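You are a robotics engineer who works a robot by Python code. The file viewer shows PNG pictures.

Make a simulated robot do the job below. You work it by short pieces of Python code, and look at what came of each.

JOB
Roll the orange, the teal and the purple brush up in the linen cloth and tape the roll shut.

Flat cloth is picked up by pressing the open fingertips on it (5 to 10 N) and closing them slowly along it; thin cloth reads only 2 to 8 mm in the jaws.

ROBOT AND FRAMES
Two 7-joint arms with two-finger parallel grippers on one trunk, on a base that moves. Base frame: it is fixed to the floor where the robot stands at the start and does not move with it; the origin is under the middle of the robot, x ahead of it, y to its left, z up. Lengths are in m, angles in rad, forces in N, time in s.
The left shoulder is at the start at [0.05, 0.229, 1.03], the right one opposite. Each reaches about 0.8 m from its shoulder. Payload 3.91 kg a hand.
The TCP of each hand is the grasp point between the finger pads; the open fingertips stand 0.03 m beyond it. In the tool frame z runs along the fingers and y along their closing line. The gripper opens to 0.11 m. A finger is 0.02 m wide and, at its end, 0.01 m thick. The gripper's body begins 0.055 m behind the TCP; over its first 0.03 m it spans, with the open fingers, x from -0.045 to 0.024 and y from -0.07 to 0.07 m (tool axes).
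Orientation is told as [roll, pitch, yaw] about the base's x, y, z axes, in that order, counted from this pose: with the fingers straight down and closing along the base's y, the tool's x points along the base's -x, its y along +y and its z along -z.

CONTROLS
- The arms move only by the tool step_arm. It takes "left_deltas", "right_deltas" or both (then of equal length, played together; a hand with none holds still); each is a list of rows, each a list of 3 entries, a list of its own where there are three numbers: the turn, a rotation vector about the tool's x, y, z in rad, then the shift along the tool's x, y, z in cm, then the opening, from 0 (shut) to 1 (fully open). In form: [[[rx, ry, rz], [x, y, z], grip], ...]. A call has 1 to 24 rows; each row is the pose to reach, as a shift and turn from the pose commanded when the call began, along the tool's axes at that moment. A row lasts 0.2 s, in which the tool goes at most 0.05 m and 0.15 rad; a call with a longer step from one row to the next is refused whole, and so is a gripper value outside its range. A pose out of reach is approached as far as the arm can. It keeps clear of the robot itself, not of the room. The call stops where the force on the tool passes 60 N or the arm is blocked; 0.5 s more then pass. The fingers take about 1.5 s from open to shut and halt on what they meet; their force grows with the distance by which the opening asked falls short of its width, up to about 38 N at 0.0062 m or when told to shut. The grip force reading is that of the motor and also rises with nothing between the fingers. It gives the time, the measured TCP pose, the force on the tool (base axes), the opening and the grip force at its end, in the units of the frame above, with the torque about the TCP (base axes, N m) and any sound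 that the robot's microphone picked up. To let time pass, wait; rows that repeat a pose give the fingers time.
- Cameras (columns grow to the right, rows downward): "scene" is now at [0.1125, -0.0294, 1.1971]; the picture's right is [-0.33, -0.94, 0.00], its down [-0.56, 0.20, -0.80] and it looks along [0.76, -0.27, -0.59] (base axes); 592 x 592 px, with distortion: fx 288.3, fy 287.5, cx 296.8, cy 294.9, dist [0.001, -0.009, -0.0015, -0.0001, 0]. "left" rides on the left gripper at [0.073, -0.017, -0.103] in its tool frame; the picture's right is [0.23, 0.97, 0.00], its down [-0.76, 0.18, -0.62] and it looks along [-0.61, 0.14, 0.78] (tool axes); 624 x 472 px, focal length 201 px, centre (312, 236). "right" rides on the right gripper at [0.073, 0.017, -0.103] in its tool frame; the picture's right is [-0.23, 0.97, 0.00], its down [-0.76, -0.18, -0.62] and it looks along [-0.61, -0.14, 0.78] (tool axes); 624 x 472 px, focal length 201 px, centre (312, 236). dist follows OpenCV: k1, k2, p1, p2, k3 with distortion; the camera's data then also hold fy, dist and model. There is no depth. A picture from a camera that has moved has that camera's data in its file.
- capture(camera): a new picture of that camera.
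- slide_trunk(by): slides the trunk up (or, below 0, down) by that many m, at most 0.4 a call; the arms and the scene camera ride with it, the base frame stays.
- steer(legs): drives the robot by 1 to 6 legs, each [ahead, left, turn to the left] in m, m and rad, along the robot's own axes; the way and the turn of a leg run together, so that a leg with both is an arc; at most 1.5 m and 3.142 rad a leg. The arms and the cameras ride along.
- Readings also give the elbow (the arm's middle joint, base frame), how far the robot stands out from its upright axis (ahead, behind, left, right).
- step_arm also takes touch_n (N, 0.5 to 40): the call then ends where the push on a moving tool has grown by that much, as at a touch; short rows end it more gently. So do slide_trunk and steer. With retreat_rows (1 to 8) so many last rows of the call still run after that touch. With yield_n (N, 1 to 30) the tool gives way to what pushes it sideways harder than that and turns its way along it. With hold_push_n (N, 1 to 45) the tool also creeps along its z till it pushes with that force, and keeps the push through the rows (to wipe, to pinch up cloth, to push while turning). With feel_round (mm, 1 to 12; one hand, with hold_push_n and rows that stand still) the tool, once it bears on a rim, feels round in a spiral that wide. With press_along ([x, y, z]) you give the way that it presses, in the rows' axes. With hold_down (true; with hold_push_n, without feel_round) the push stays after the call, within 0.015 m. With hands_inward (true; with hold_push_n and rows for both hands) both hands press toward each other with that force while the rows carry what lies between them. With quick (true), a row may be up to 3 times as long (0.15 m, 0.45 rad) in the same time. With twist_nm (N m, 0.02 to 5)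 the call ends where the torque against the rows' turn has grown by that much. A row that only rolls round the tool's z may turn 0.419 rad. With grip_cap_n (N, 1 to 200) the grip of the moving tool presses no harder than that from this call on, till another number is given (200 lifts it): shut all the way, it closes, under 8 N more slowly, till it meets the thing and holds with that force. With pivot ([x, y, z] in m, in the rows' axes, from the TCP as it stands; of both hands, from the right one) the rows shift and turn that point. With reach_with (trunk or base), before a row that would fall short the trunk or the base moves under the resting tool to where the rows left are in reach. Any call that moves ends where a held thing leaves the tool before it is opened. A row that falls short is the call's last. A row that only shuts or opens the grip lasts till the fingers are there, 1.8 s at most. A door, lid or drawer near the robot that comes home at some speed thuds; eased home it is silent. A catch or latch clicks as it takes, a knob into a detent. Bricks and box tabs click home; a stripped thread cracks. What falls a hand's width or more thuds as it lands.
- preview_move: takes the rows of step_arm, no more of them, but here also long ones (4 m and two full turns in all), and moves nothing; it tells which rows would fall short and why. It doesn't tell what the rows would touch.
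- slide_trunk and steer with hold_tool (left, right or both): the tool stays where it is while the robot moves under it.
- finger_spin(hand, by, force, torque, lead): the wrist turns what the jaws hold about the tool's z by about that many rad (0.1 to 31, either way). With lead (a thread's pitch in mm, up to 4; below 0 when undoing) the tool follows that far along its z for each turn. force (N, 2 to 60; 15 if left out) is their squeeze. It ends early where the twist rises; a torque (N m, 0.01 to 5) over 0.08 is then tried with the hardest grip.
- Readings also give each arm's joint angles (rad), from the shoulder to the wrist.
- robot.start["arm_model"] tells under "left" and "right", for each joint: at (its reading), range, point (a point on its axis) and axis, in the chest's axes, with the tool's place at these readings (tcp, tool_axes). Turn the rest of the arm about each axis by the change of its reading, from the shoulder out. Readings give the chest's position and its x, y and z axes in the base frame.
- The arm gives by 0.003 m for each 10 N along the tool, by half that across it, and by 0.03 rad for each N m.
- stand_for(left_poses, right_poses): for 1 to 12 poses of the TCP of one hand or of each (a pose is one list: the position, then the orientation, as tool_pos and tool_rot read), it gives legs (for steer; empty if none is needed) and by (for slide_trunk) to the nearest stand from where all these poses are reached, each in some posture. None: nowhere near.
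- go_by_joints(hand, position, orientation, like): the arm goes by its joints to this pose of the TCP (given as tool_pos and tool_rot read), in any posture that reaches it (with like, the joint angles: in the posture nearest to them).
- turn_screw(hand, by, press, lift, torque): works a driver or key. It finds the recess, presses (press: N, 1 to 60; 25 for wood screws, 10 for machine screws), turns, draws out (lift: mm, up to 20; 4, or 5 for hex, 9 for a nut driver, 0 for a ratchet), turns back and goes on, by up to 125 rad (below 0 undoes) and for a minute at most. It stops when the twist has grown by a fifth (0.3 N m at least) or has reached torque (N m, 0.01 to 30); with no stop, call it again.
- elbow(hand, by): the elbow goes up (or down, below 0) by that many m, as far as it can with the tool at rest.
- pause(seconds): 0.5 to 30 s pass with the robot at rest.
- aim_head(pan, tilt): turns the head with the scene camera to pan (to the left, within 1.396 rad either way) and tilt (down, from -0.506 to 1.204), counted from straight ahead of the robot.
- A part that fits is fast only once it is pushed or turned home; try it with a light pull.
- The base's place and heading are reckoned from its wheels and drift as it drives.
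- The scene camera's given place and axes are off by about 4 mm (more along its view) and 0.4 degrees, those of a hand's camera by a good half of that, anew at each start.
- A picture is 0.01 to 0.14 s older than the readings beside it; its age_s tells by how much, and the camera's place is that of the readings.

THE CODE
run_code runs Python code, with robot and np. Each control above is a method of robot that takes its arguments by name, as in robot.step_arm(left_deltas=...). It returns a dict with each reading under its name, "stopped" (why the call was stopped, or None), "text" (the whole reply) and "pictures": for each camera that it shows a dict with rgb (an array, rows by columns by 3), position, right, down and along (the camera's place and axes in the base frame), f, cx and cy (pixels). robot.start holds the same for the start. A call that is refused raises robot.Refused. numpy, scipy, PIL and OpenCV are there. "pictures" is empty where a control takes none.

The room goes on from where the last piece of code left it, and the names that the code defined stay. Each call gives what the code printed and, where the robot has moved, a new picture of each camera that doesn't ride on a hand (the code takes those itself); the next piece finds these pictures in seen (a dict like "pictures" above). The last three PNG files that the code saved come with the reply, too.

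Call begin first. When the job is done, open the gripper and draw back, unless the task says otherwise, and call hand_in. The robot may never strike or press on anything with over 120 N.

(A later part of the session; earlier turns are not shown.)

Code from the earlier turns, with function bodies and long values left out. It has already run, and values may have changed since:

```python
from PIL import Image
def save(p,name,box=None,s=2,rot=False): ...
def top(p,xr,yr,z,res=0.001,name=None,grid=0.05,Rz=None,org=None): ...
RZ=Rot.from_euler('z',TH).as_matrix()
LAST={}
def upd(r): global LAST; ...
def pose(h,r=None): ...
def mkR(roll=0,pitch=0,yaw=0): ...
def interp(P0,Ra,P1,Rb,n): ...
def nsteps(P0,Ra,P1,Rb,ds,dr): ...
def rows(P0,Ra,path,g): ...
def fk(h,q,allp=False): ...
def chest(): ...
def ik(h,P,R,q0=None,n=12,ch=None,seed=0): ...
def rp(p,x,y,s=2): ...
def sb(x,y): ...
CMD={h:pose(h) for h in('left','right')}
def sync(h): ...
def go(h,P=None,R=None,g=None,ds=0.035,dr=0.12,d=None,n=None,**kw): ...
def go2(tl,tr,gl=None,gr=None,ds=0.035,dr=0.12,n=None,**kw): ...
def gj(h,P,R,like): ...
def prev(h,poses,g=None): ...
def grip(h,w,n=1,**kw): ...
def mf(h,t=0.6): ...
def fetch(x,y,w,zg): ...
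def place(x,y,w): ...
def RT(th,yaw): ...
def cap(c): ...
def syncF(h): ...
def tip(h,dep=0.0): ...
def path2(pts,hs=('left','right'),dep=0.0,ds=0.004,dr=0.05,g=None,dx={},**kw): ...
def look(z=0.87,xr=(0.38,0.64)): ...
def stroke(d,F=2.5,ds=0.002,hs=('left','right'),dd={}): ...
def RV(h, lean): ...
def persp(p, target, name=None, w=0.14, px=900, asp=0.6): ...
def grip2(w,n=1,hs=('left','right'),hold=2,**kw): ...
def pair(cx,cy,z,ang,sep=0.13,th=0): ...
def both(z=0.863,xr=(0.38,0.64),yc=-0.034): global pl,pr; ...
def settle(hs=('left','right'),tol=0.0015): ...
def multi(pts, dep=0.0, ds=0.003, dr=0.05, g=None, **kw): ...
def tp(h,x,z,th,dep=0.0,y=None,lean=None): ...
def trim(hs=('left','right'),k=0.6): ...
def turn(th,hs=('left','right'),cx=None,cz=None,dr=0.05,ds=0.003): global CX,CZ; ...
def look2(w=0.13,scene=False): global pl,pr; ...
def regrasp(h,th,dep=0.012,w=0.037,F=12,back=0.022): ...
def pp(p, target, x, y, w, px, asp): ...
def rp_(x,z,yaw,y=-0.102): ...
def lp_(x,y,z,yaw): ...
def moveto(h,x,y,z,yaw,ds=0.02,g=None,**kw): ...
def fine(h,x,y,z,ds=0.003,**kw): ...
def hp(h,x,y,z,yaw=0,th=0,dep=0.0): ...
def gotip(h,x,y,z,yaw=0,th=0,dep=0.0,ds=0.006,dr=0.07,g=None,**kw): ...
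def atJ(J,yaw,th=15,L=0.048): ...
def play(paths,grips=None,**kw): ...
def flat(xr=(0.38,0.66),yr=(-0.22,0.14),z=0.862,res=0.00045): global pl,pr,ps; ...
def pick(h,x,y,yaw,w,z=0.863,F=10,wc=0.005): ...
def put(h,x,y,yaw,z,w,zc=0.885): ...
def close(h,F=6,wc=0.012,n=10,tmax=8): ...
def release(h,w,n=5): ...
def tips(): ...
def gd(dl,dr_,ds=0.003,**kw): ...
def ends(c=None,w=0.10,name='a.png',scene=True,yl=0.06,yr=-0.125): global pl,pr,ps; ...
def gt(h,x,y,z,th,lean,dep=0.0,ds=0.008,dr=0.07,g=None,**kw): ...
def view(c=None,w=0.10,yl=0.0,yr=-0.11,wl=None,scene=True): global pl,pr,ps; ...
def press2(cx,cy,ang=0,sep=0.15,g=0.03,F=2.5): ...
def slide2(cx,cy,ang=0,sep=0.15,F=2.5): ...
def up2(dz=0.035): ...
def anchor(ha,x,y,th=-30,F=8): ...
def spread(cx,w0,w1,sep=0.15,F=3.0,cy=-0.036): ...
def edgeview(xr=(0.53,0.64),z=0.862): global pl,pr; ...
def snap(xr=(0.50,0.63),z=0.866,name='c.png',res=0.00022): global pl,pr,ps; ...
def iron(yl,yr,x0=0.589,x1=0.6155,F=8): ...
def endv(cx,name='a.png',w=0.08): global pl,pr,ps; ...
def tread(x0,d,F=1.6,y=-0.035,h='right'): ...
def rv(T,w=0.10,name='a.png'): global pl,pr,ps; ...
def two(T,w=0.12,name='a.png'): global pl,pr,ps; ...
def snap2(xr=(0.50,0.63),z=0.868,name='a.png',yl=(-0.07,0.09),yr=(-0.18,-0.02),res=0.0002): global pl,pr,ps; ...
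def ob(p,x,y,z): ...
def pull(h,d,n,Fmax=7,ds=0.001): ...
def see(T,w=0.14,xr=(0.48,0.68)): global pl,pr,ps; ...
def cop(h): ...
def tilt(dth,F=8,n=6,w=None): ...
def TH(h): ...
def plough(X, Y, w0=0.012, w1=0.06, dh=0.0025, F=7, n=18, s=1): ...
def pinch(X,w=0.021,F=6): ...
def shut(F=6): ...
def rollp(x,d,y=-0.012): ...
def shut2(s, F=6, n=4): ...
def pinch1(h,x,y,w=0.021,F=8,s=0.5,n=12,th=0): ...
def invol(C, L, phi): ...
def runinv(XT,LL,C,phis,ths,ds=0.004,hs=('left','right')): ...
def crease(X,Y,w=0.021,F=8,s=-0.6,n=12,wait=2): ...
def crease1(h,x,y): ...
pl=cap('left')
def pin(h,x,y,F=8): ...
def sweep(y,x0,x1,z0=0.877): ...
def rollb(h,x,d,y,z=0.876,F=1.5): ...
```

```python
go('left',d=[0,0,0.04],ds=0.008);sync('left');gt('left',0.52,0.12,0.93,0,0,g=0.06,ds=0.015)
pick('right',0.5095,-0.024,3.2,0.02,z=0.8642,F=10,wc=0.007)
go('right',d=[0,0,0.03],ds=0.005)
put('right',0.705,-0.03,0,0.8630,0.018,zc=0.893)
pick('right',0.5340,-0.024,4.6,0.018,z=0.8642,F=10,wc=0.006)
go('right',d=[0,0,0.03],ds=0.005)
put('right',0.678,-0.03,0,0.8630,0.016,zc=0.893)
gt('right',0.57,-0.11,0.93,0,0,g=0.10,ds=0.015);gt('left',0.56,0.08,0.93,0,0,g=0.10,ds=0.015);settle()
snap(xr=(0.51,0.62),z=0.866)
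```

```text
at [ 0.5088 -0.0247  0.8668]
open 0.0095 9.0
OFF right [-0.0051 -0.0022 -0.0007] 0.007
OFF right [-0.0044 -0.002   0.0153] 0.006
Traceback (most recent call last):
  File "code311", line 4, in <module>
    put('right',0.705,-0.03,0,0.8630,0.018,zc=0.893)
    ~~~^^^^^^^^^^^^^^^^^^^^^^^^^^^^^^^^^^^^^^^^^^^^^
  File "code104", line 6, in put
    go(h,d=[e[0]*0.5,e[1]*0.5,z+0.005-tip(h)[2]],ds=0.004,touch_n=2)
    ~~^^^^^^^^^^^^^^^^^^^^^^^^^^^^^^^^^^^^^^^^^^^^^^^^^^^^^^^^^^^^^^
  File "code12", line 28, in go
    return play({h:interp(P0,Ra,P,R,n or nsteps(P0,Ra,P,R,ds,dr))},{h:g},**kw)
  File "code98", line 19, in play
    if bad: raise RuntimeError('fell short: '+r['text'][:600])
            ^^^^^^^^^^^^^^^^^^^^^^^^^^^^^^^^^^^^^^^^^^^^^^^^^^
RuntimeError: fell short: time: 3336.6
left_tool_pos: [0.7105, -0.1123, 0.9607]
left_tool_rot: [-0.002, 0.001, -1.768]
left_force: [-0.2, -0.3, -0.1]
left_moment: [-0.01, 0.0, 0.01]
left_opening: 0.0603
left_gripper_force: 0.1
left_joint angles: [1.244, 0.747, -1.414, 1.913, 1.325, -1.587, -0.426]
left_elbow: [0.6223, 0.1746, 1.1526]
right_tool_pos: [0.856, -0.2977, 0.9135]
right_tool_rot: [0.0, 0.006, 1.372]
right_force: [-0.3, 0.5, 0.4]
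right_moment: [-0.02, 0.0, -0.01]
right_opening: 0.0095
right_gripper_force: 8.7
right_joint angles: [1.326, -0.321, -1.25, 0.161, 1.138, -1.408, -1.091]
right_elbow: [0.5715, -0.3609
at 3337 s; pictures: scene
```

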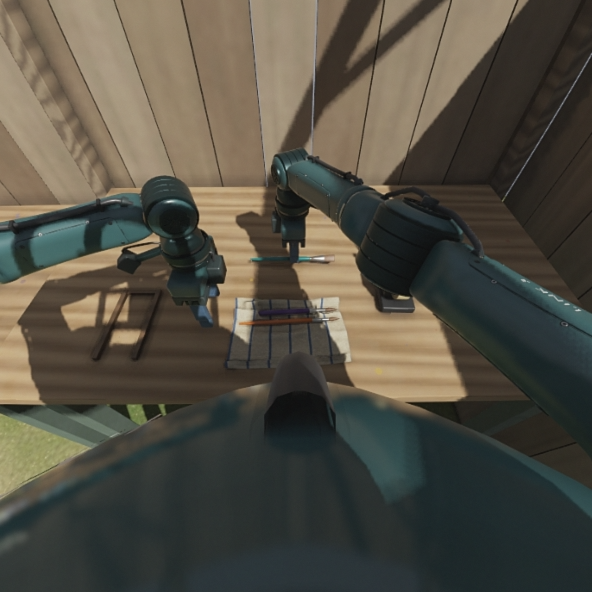

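```python
sync('right');print(tip('right'))
moveto('right',0.680,-0.04,0.89,0,ds=0.006)
put('right',0.680,-0.04,0,0.8655,0.018,zc=0.888)
pick('right',0.5340,-0.024,4.6,0.018,z=0.8642,F=10,wc=0.006)
go('right',d=[0,0,0.03],ds=0.005)
put('right',0.654,-0.04,0,0.8640,0.016,zc=0.893)
gt('right',0.57,-0.11,0.93,0,0,g=0.10,ds=0.015);gt('left',0.56,0.08,0.93,0,0,g=0.10,ds=0.015);settle()
snap(xr=(0.51,0.62),z=0.866)
```

```text
[ 0.6996 -0.0325  0.8835]
put [ 0.6805 -0.0393  0.8659]
at [ 0.5343 -0.0256  0.8663]
open 0.0084 22.2
put [ 0.655  -0.0422  0.8652]
at 3367 s; pictures: scene, c.png
```

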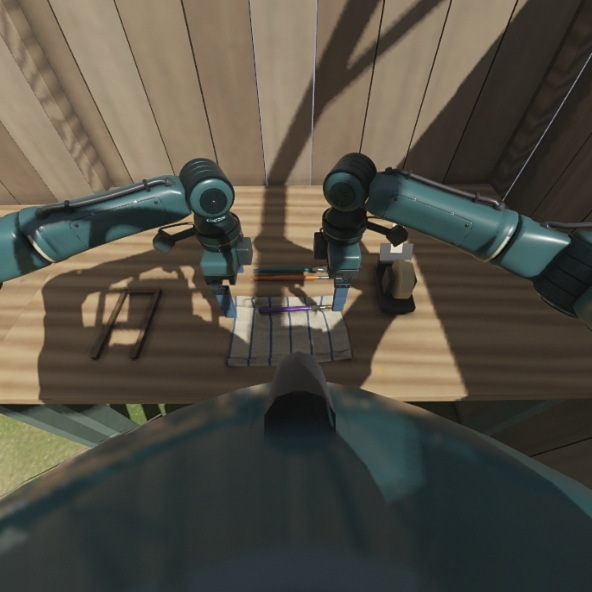

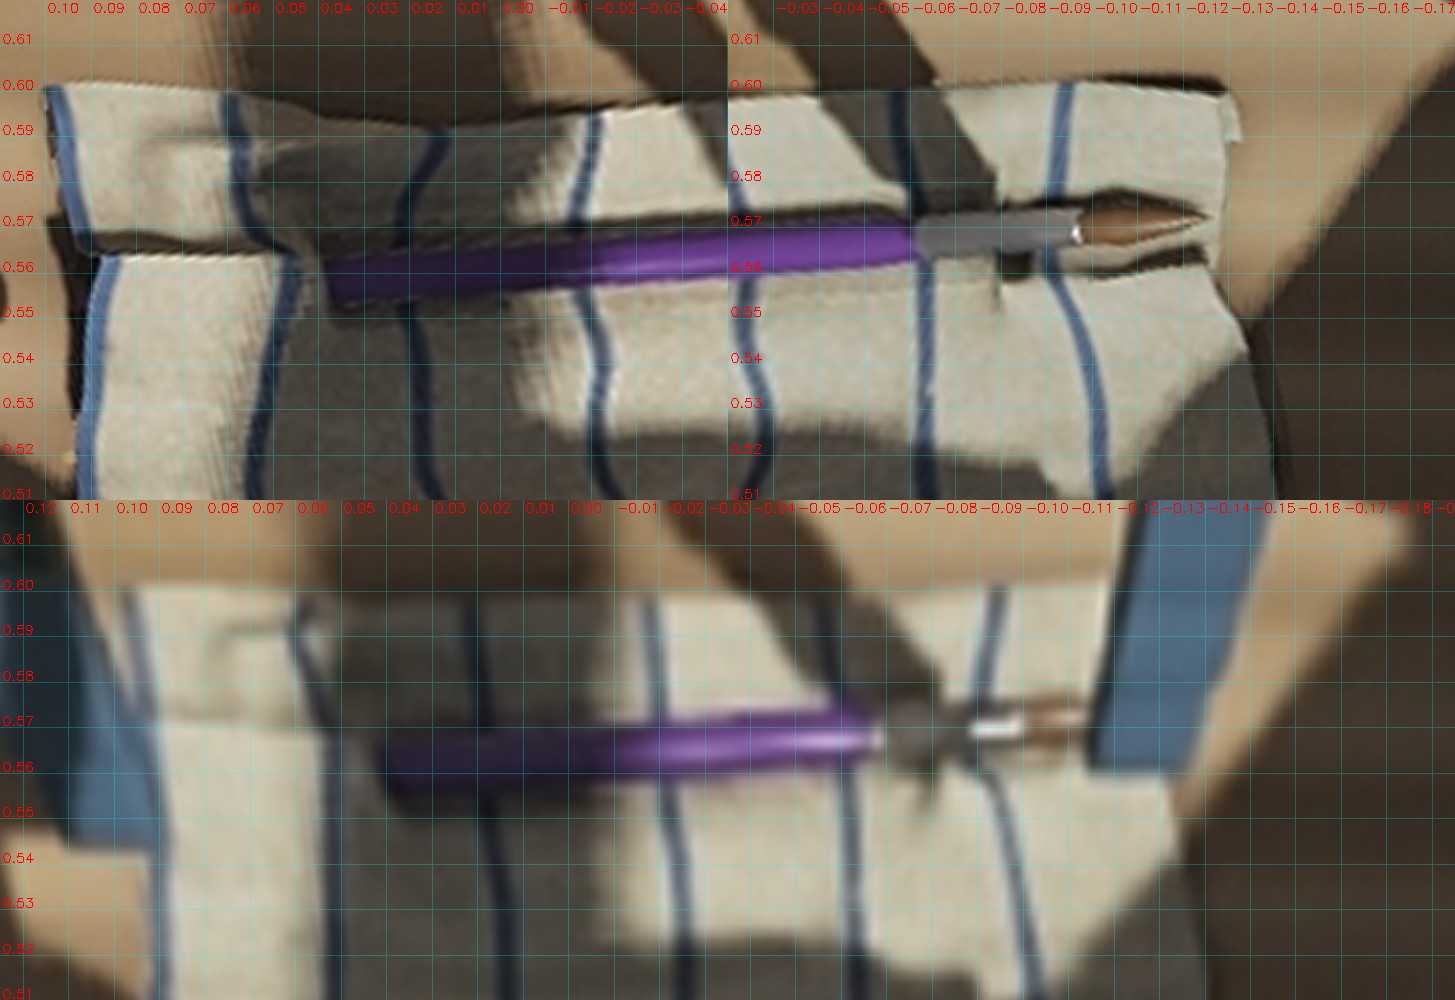

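```python
pin('left',0.535,0.088,F=10)
pick('right',0.5645,-0.035,4.0,0.022,z=0.8655,F=12,wc=0.008)
go('right',d=[0,0,0.002],ds=0.001)
ax=np.array([np.sin(np.radians(4)),-np.cos(np.radians(4)),0])
for k in range(8):
    go('right',d=ax*0.009,ds=0.002);f=mf('right');print(k,f,LAST['right_opening'])
    if np.linalg.norm(f)>4: break
snap(xr=(0.51,0.62),z=0.866)
```

```text
at [ 0.5635 -0.036   0.8655]
open 0.0104 10.2
0 [-0.4   0.18 -0.35] 0.0104
1 [ 0.05  0.63 -0.33] 0.0104
2 [ 0.1   1.51 -0.38] 0.0104
3 [-0.2   2.92 -0.47] 0.0104
4 [-0.14  1.85  0.12] 0.0104
5 [-0.72  2.81 -0.16] 0.0104
6 [-1.04  5.2  -0.02] 0.0104
at 3397 s; pictures: scene, c.png
```

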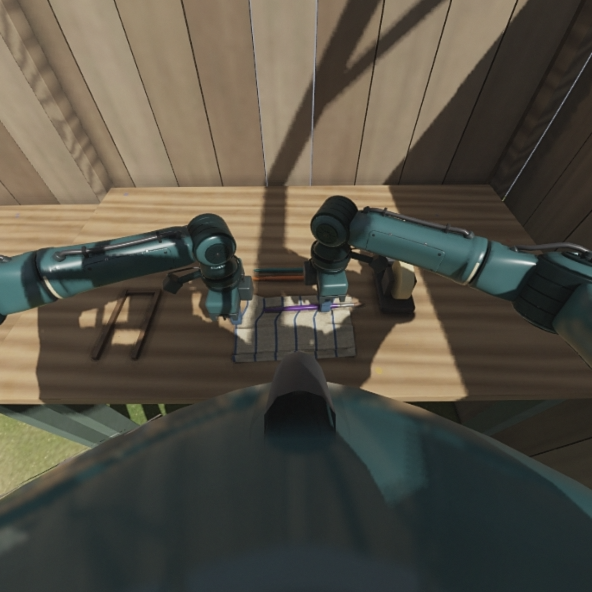

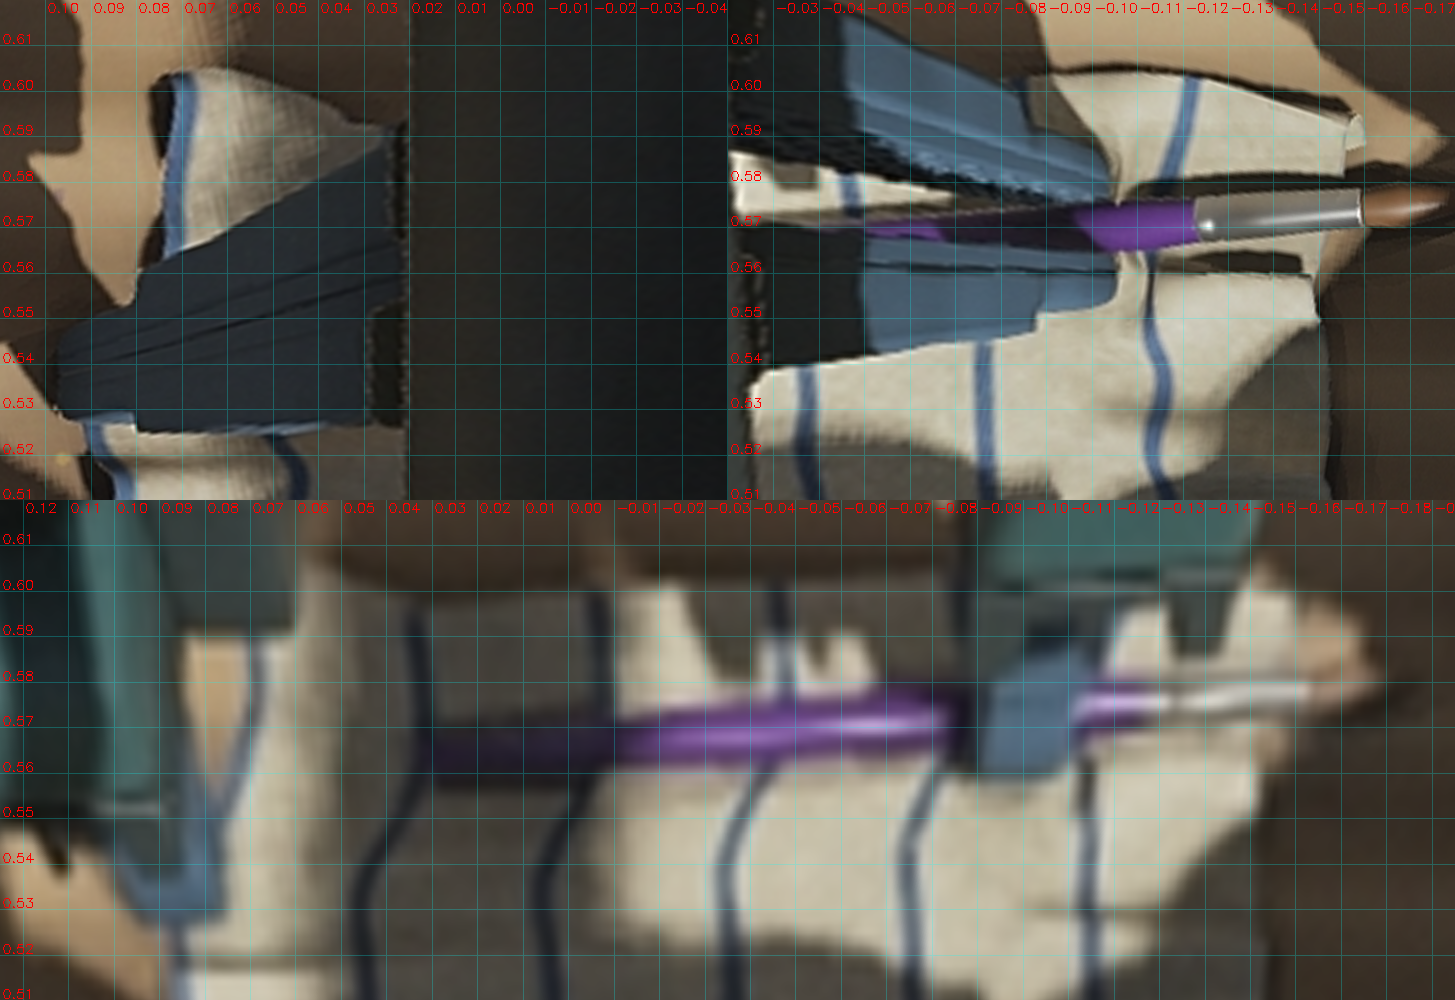

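```python
release('right',0.02,n=2);go('right',d=[0,0,0.035],ds=0.006);sync('right')
go('left',d=[0,0,0.04],ds=0.008);sync('left')
gt('right',0.57,-0.125,0.93,0,0,g=0.10,ds=0.015);gt('left',0.565,0.05,0.925,0,0,g=0.10,ds=0.015);settle()
snap(xr=(0.51,0.62),z=0.866)
persp(pl,[0.56,0.03,0.866],'a.png',w=0.08,px=900,asp=0.8)
```

```text
at 3406 s; pictures: scene, c.png, a.png
```

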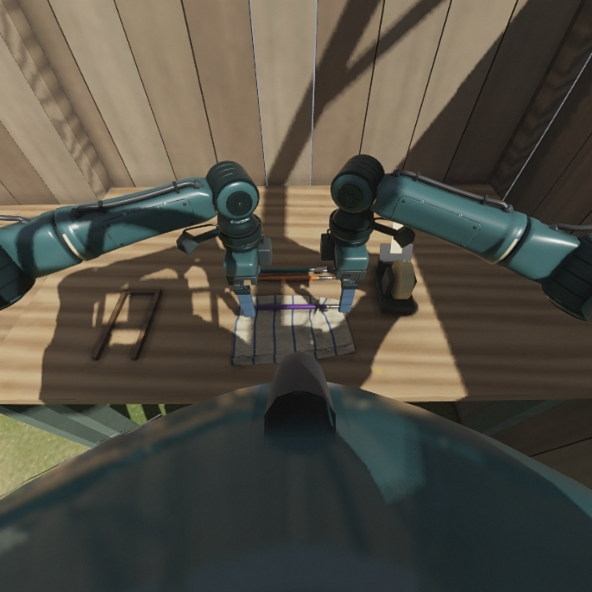

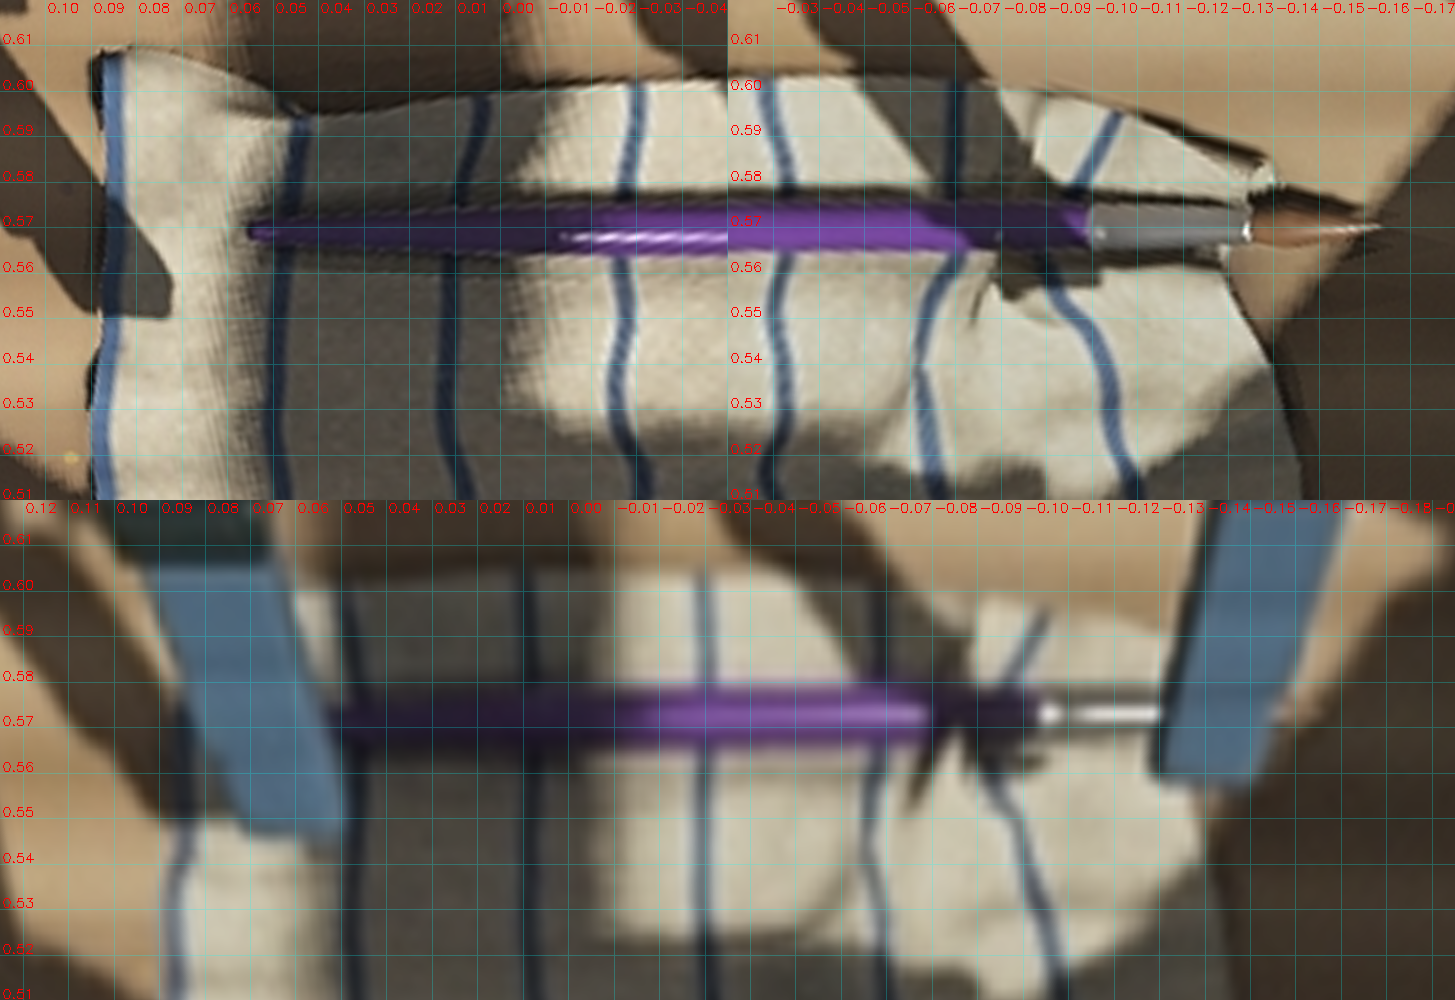

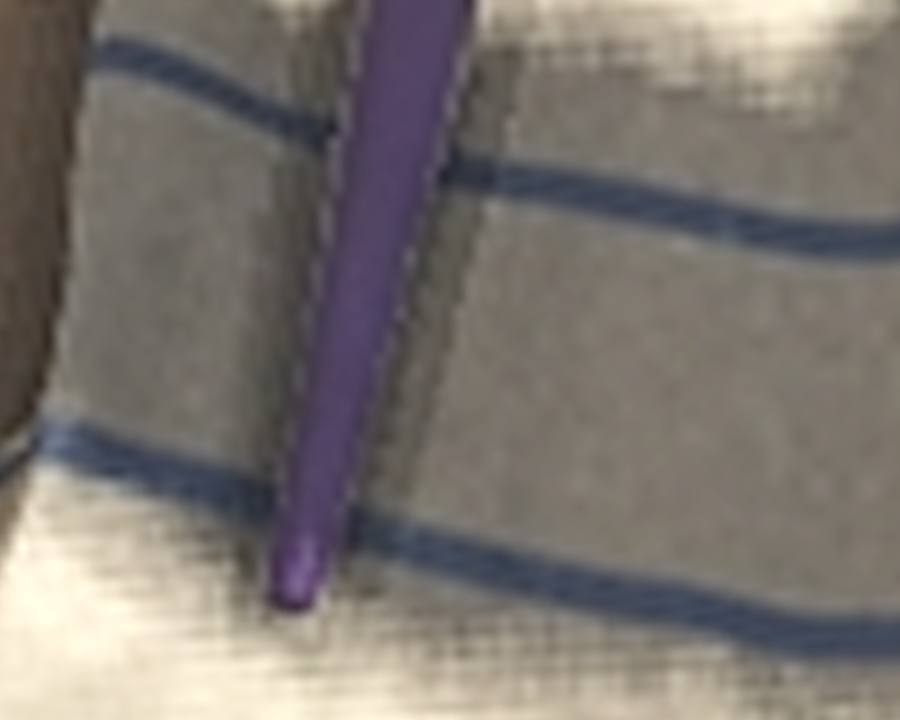

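```python
gt('left',0.55,0.11,0.93,0,0,g=0.10,ds=0.015)
pick('right',0.5695,-0.04,0.3,0.019,z=0.8665,F=10,wc=0.008)
go('right',d=[0,0,0.03],ds=0.004);settle(['right']);ps=cap('scene');save(ps,'c.png',(220,260,380,380),6)
moveto('right',0.47,-0.06,0.90,0,ds=0.015)
put('right',0.47,-0.30,0,0.8655,0.02,zc=0.895)
gt('right',0.47,-0.12,0.93,0,0,g=0.105,ds=0.02)
go2(tp('left',0.54,0.945,0,y=0.06),tp('right',0.54,0.945,0,y=-0.12),gl=0.97,gr=0.97,ds=0.015);settle()
flat(xr=(0.41,0.70),yr=(-0.18,0.12))
```

```text
at [ 0.5694 -0.0419  0.8678]
open 0.0106 10.4
STOP: stopped in row 5 (right hand): the force on the tool changed by as much as was asked; the 
put [ 0.4691 -0.3002  0.8667]
at 3435 s; pictures: scene, c.png, a.png, b.png
```

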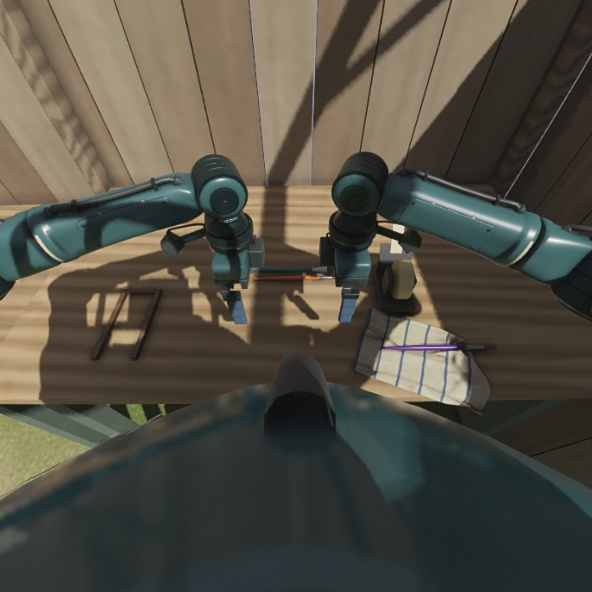

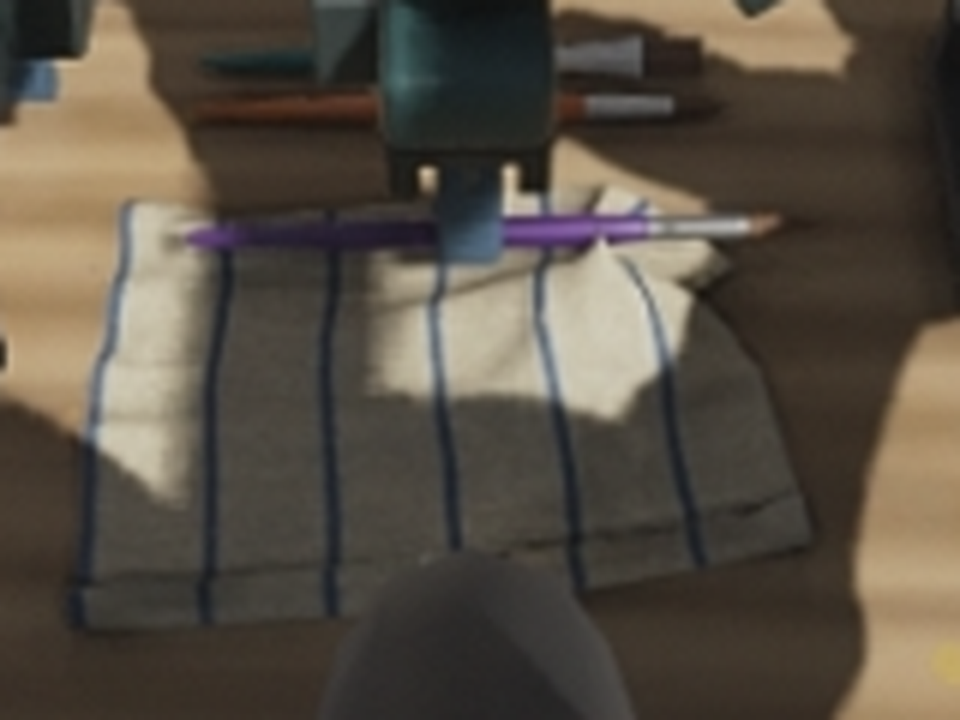

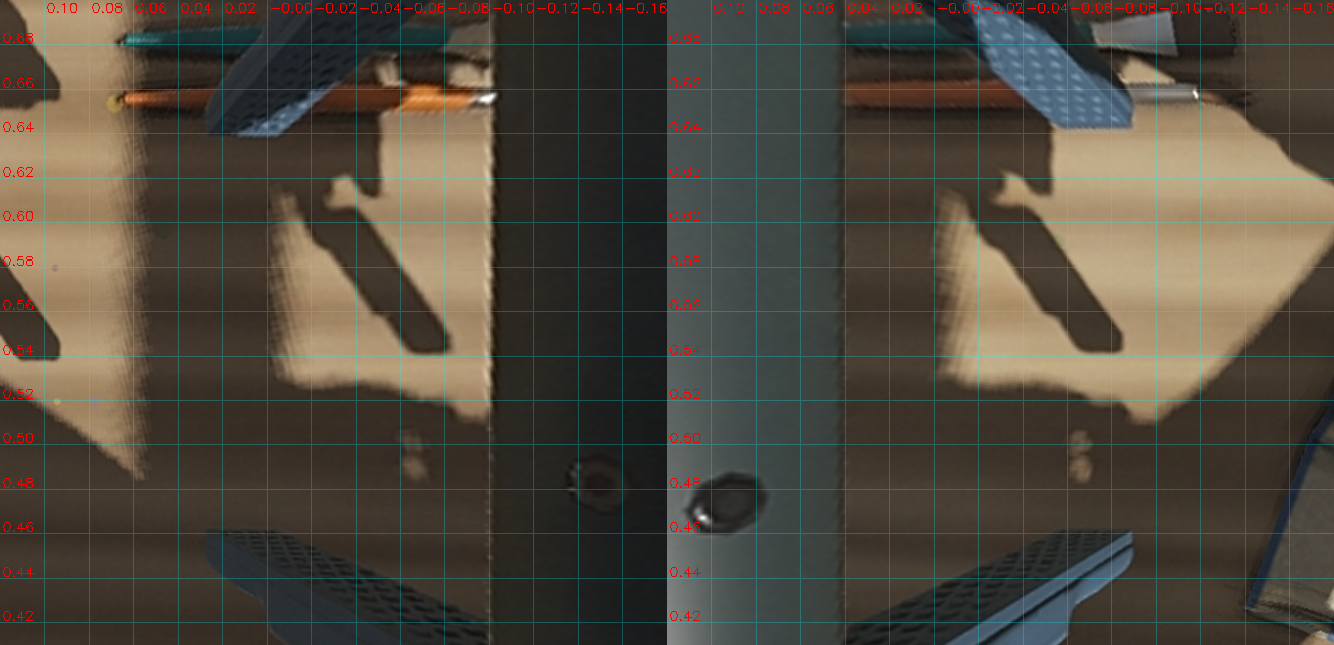

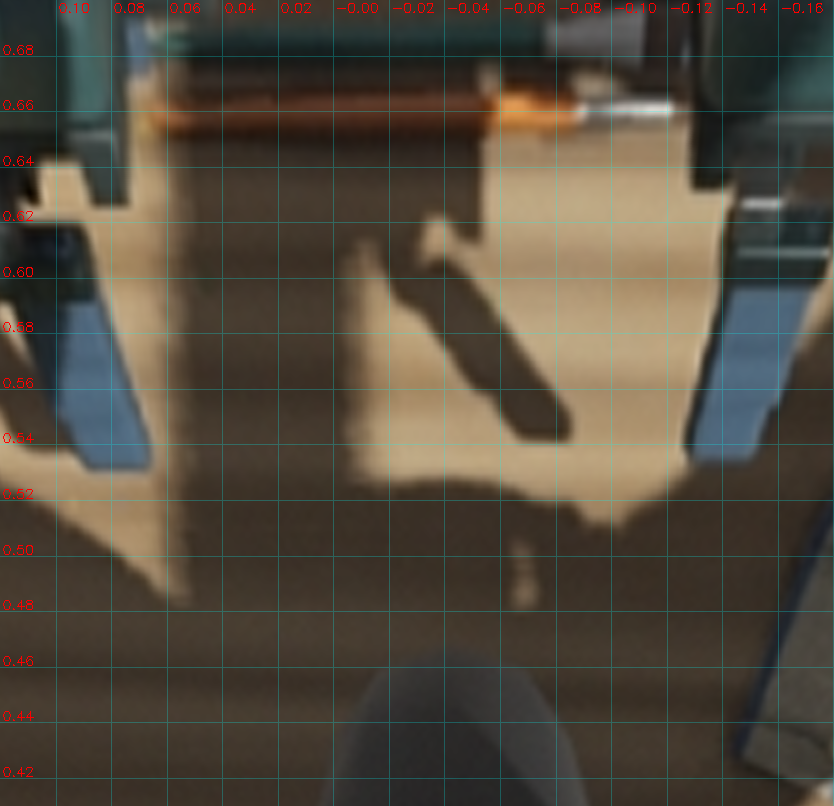

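```python
gt('left',0.52,0.10,0.945,0,0,g=0.06,ds=0.02)
gt('right',0.465,-0.14,0.96,0,0,g=0.07,ds=0.02);gt('right',0.465,-0.30,0.95,0,0,g=0.09,ds=0.02);settle()
pr=cap('right');ps=cap('scene')
a=top(pr,(0.35,0.60),(-0.44,-0.12),0.865,res=0.00045,grid=0.02);b=top(ps,(0.35,0.60),(-0.44,-0.12),0.865,res=0.00045,grid=0.02)
Image.fromarray(np.hstack([a,b])).save('a.png')
persp(pr,[0.468,-0.35,0.868],'b.png',w=0.09,px=900,asp=0.8)
```

```text
at 3441 s; pictures: scene, a.png, b.png
```

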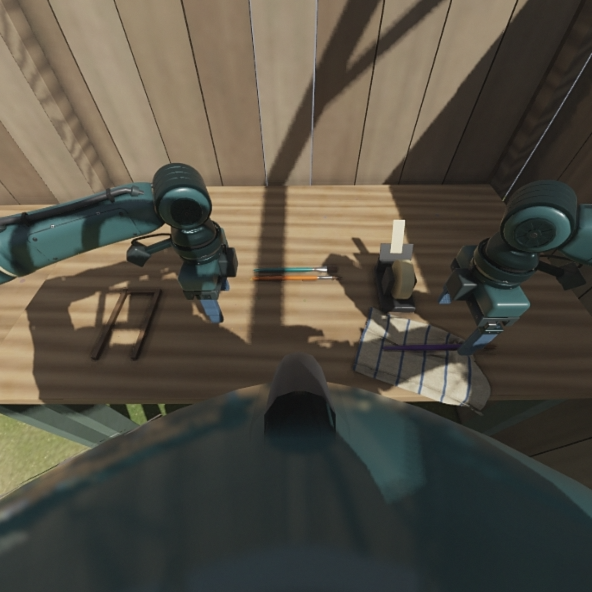

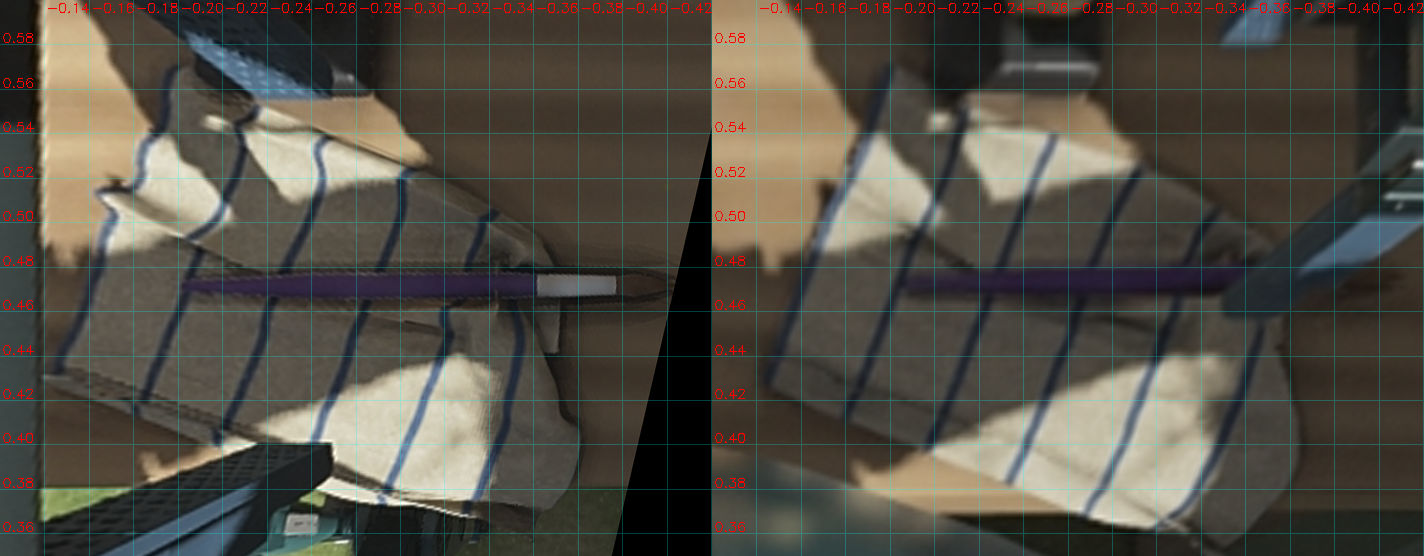

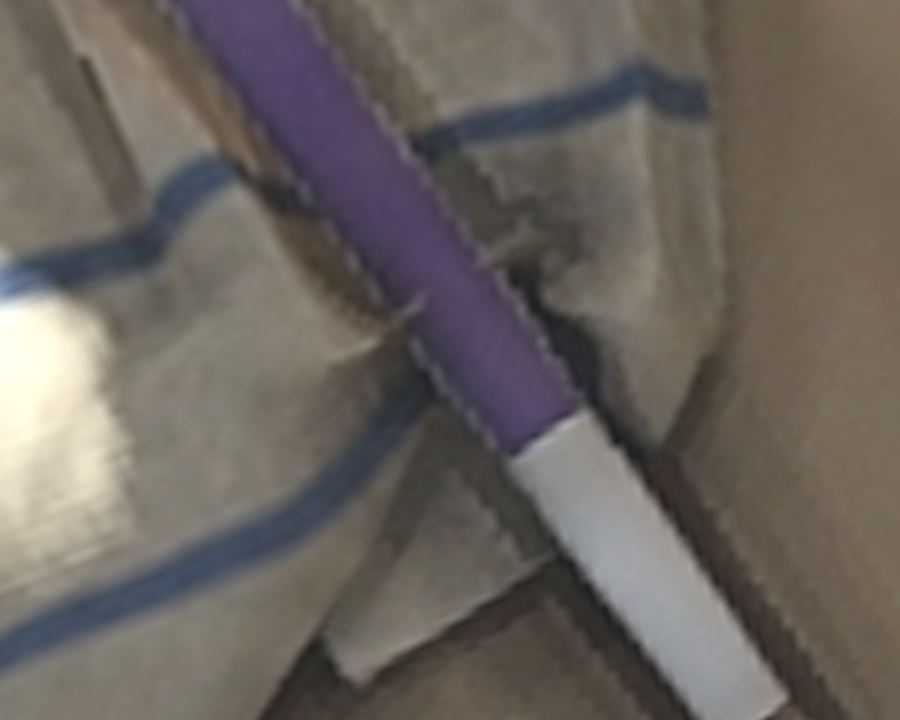

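```python
gt('left',0.50,0.20,0.97,0,0,g=0.06,ds=0.02)
moveto('right',0.475,-0.20,0.94,-19,ds=0.015,g=0.07)
moveto('right',0.487,-0.172,0.89,-19,ds=0.012,g=0.07,grip_cap_n=200);settle(['right']);trim(['right'],0.7)
fine('right',0.487,-0.172,0.867,ds=0.005)
play({'right':[CMD['right']]*10},hold_push_n=6);syncF('right');print(tip('right'),cop('right'))
def drag(h,x,y,yaw,F=5,ds=0.004):
    P,R=(lp_(x,y,0.86,yaw) if h=='left' else rp_(x,0.86,yaw,y));P[2]=CMD[h][0][2]
    n=nsteps(*CMD[h],P,R,ds,0.02);L=interp(*CMD[h],P,R,n)
    for i in range(0,n,24):
        play({h:[(np.r_[p[:2],CMD[h][0][2]],r) for p,r in L[i:i+24]]},hold_push_n=F);syncF(h)
drag('right',0.503,-0.08,-19);ps=cap('scene');save(ps,'c.png',(220,240,500,420),4)
drag('right',0.515,0.0,-12)
drag('right',0.515,0.065,0)
go('right',d=[0,0,0.04],ds=0.008);sync('right')
gt('right',0.53,-0.12,0.94,0,0,g=0.105,ds=0.02);gt('left',0.53,0.065,0.94,0,0,g=0.105,ds=0.02);settle()
flat(xr=(0.39,0.68),yr=(-0.19,0.12))
```

```text
[ 0.4875 -0.1713  0.8619] (array([-1.7, -1.7,  6.8]), array([-0.043,  0.012, -0.03 ]), np.float64(0.0058))
at 3471 s; pictures: scene, c.png, a.png, b.png
```

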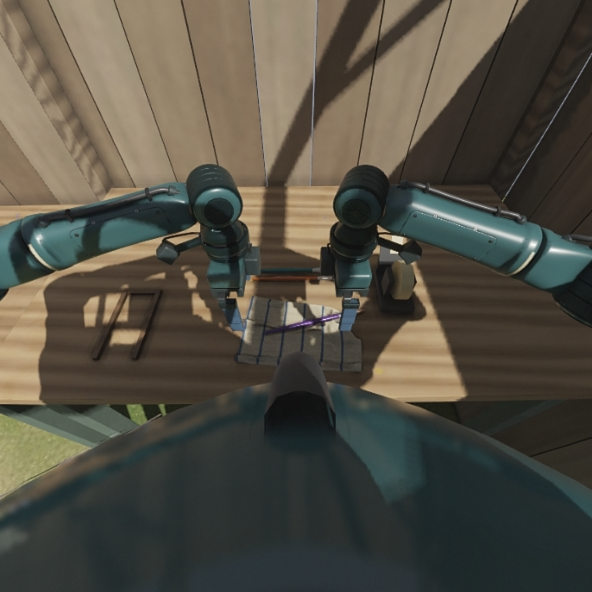

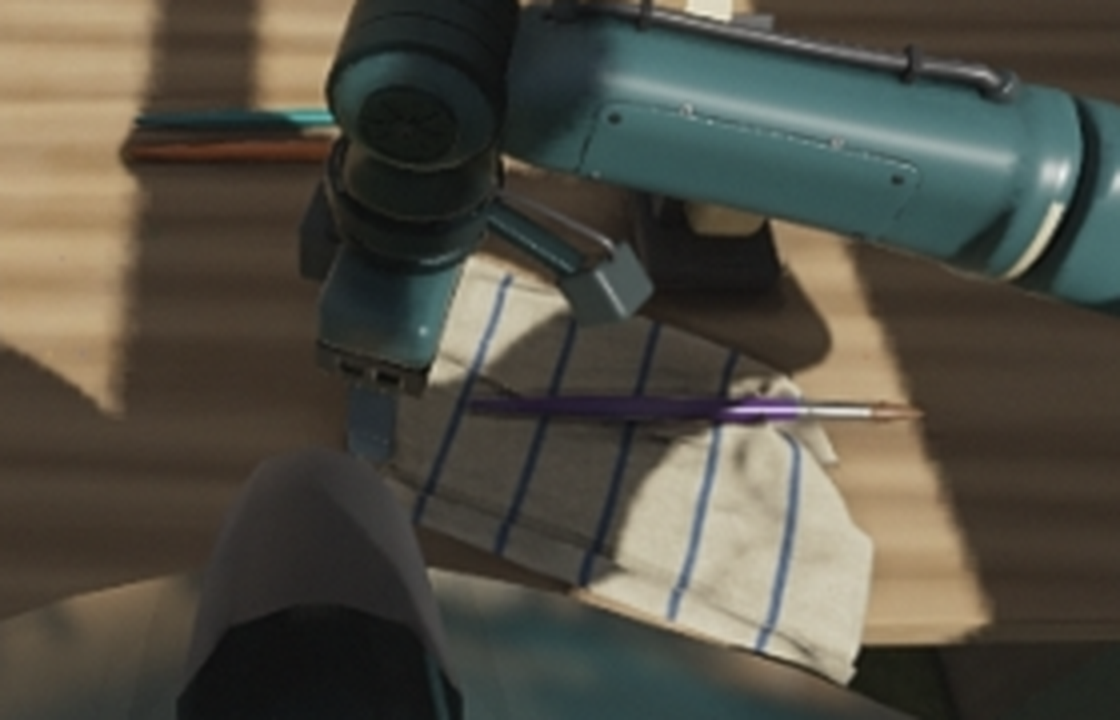

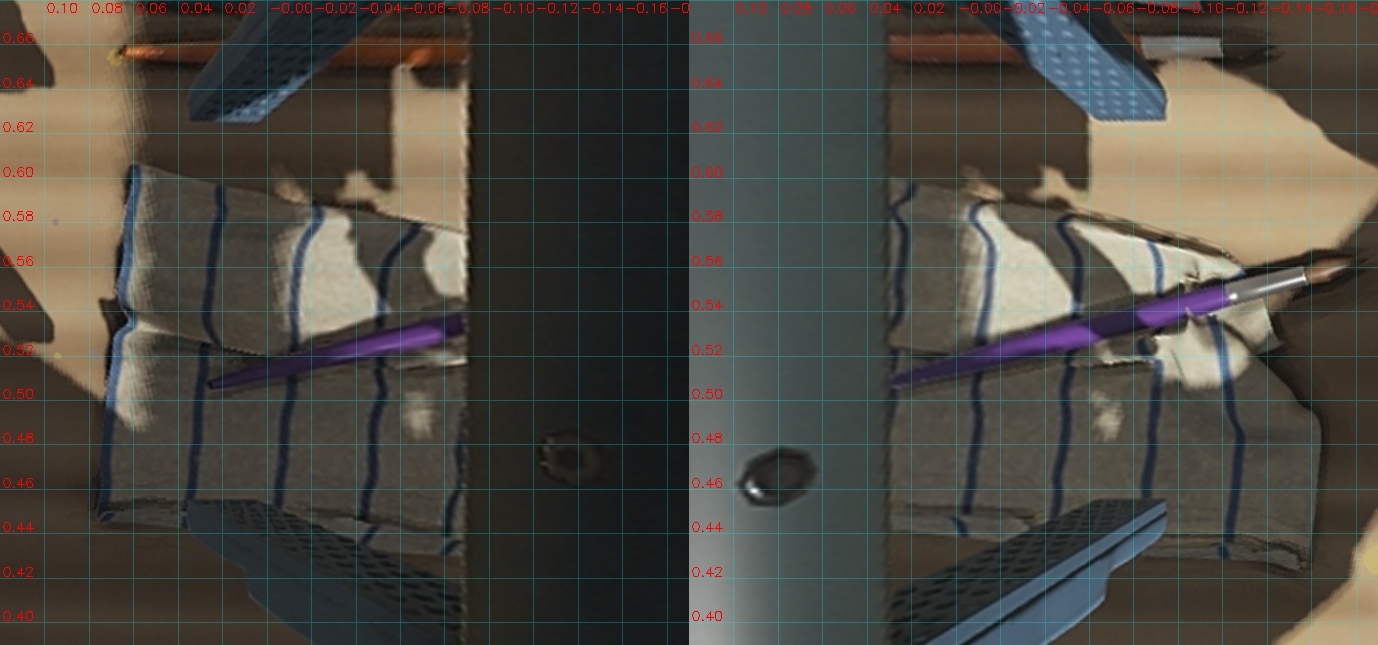

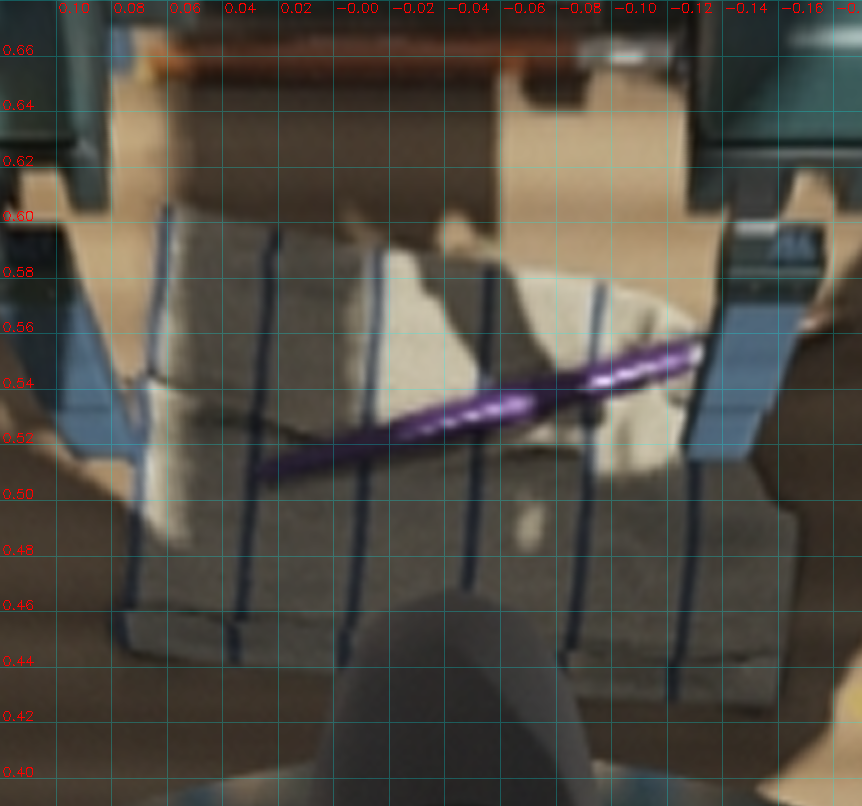

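```python
moveto('right',0.5495,-0.126,0.895,15,g=0.016,ds=0.012,grip_cap_n=200);settle(['right']);trim(['right'],0.7)
fine('right',0.5495,-0.126,0.874,ds=0.004)
play({'right':[CMD['right']]*14},hold_push_n=12);syncF('right');print(tip('right'),cop('right'))
moveto('left',0.516,-0.004,0.89,15,g=0.02,ds=0.012,grip_cap_n=200);settle(['left']);trim(['left'],0.7)
fine('left',0.516,-0.004,0.868,ds=0.003);settle(['left']);print(tip('left'),mf('left'))
Image.fromarray(np.hstack([persp(cap('left'),[0.515,0.0,0.868],w=0.07,px=700,asp=1.0),persp(cap('right'),[0.55,-0.13,0.868],w=0.07,px=700,asp=1.0)])).save('a.png')
```

```text
[ 0.5509 -0.125   0.861 ] (array([-1.7, -2.2, 11.2]), array([-0.088,  0.084,  0.02 ]), np.float64(-0.003))
[ 0.515  -0.0015  0.8684] [-0.01  0.1  -0.13]
at 3484 s; pictures: scene, a.png
```

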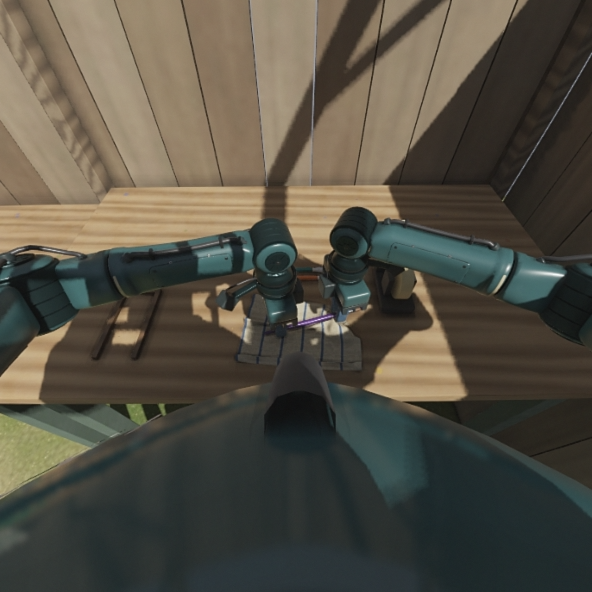

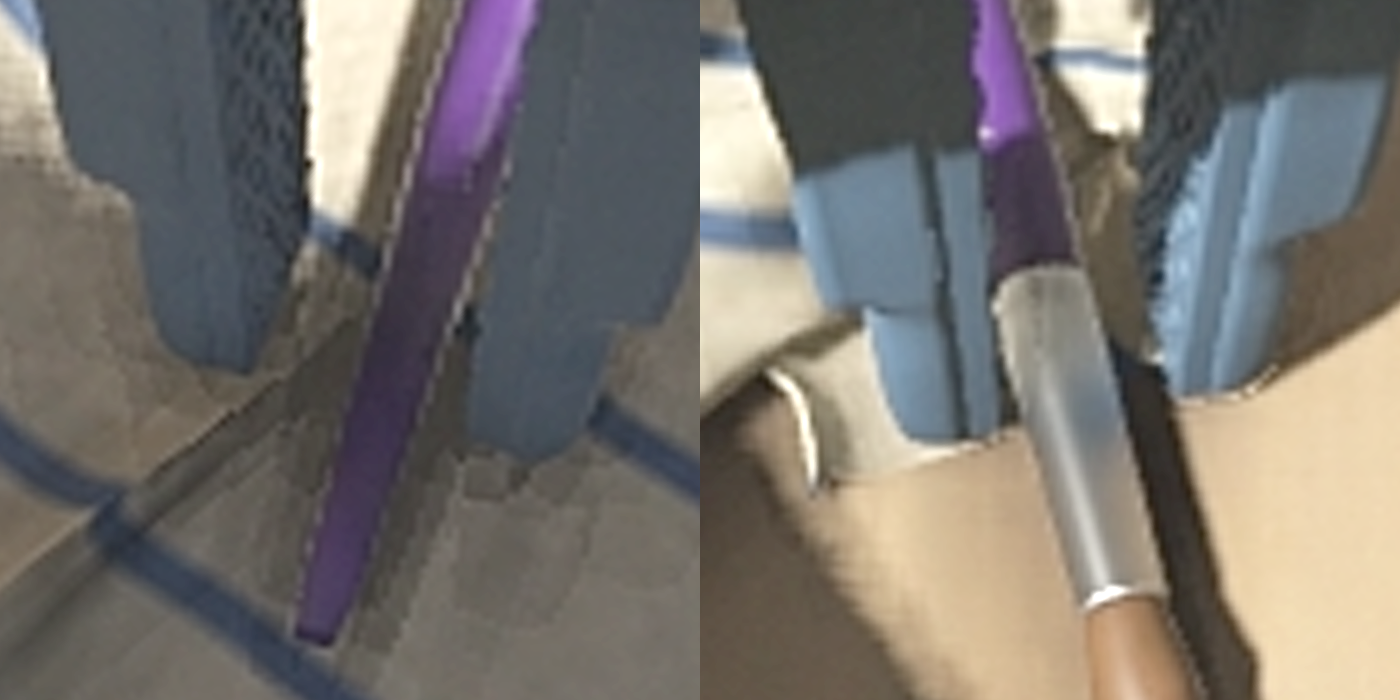

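```python
grip('left',0.004,n=1,grip_cap_n=20);upd(robot.pause(seconds=1.0));print(LAST['left_opening'],LAST['left_gripper_force'],mf('right'))
go('left',d=[0,0,0.002],ds=0.001)
ax=np.array([-np.sin(np.radians(15)),np.cos(np.radians(15)),0])
for k in range(11):
    go('left',d=ax*0.008,ds=0.002);f=mf('left');print(k,f,LAST['left_opening'],(RZ.T@LAST['right_force']).round(1))
    if np.linalg.norm(f)>6: break
pl=cap('left');pr=cap('right');ps=cap('scene')
persp(pr,[0.545,-0.11,0.868],'a.png',w=0.09,px=800,asp=0.9);save(ps,'b.png',(210,270,390,385),7)
```

```text
0.0076 27.7 [-1.72 -1.1  12.7 ]
0 [-0.21  0.28  0.  ] 0.0076 [-1.1 -1.6 12.2]
1 [-0.35 -0.08 -0.06] 0.0076 [-1.6 -0.7 13. ]
2 [ 0.   -0.16  0.2 ] 0.0076 [-1.9 -1.7 12.5]
3 [ 0.34 -1.21  0.07] 0.0076 [-1.8 -1.3 12.5]
4 [ 0.37 -0.67 -0.4 ] 0.0076 [-1.6 -1.3 12.4]
5 [ 0.24  0.1  -0.28] 0.0076 [-2.  -1.2 12.2]
6 [-0.05  0.05 -0.05] 0.0076 [-1.9 -1.  12.1]
7 [-0.11  0.01 -0.37] 0.0076 [-0.8 -0.4 12.3]
8 [ 0.83 -3.22 -0.43] 0.0076 [-2.   0.5 12.9]
9 [ 0.57 -2.08 -0.05] 0.0076 [-1.7  0.5 12.3]
10 [ 0.48 -1.46 -0.31] 0.0076 [-1.2  1.2 11.5]
at 3508 s; pictures: scene, a.png, b.png
```

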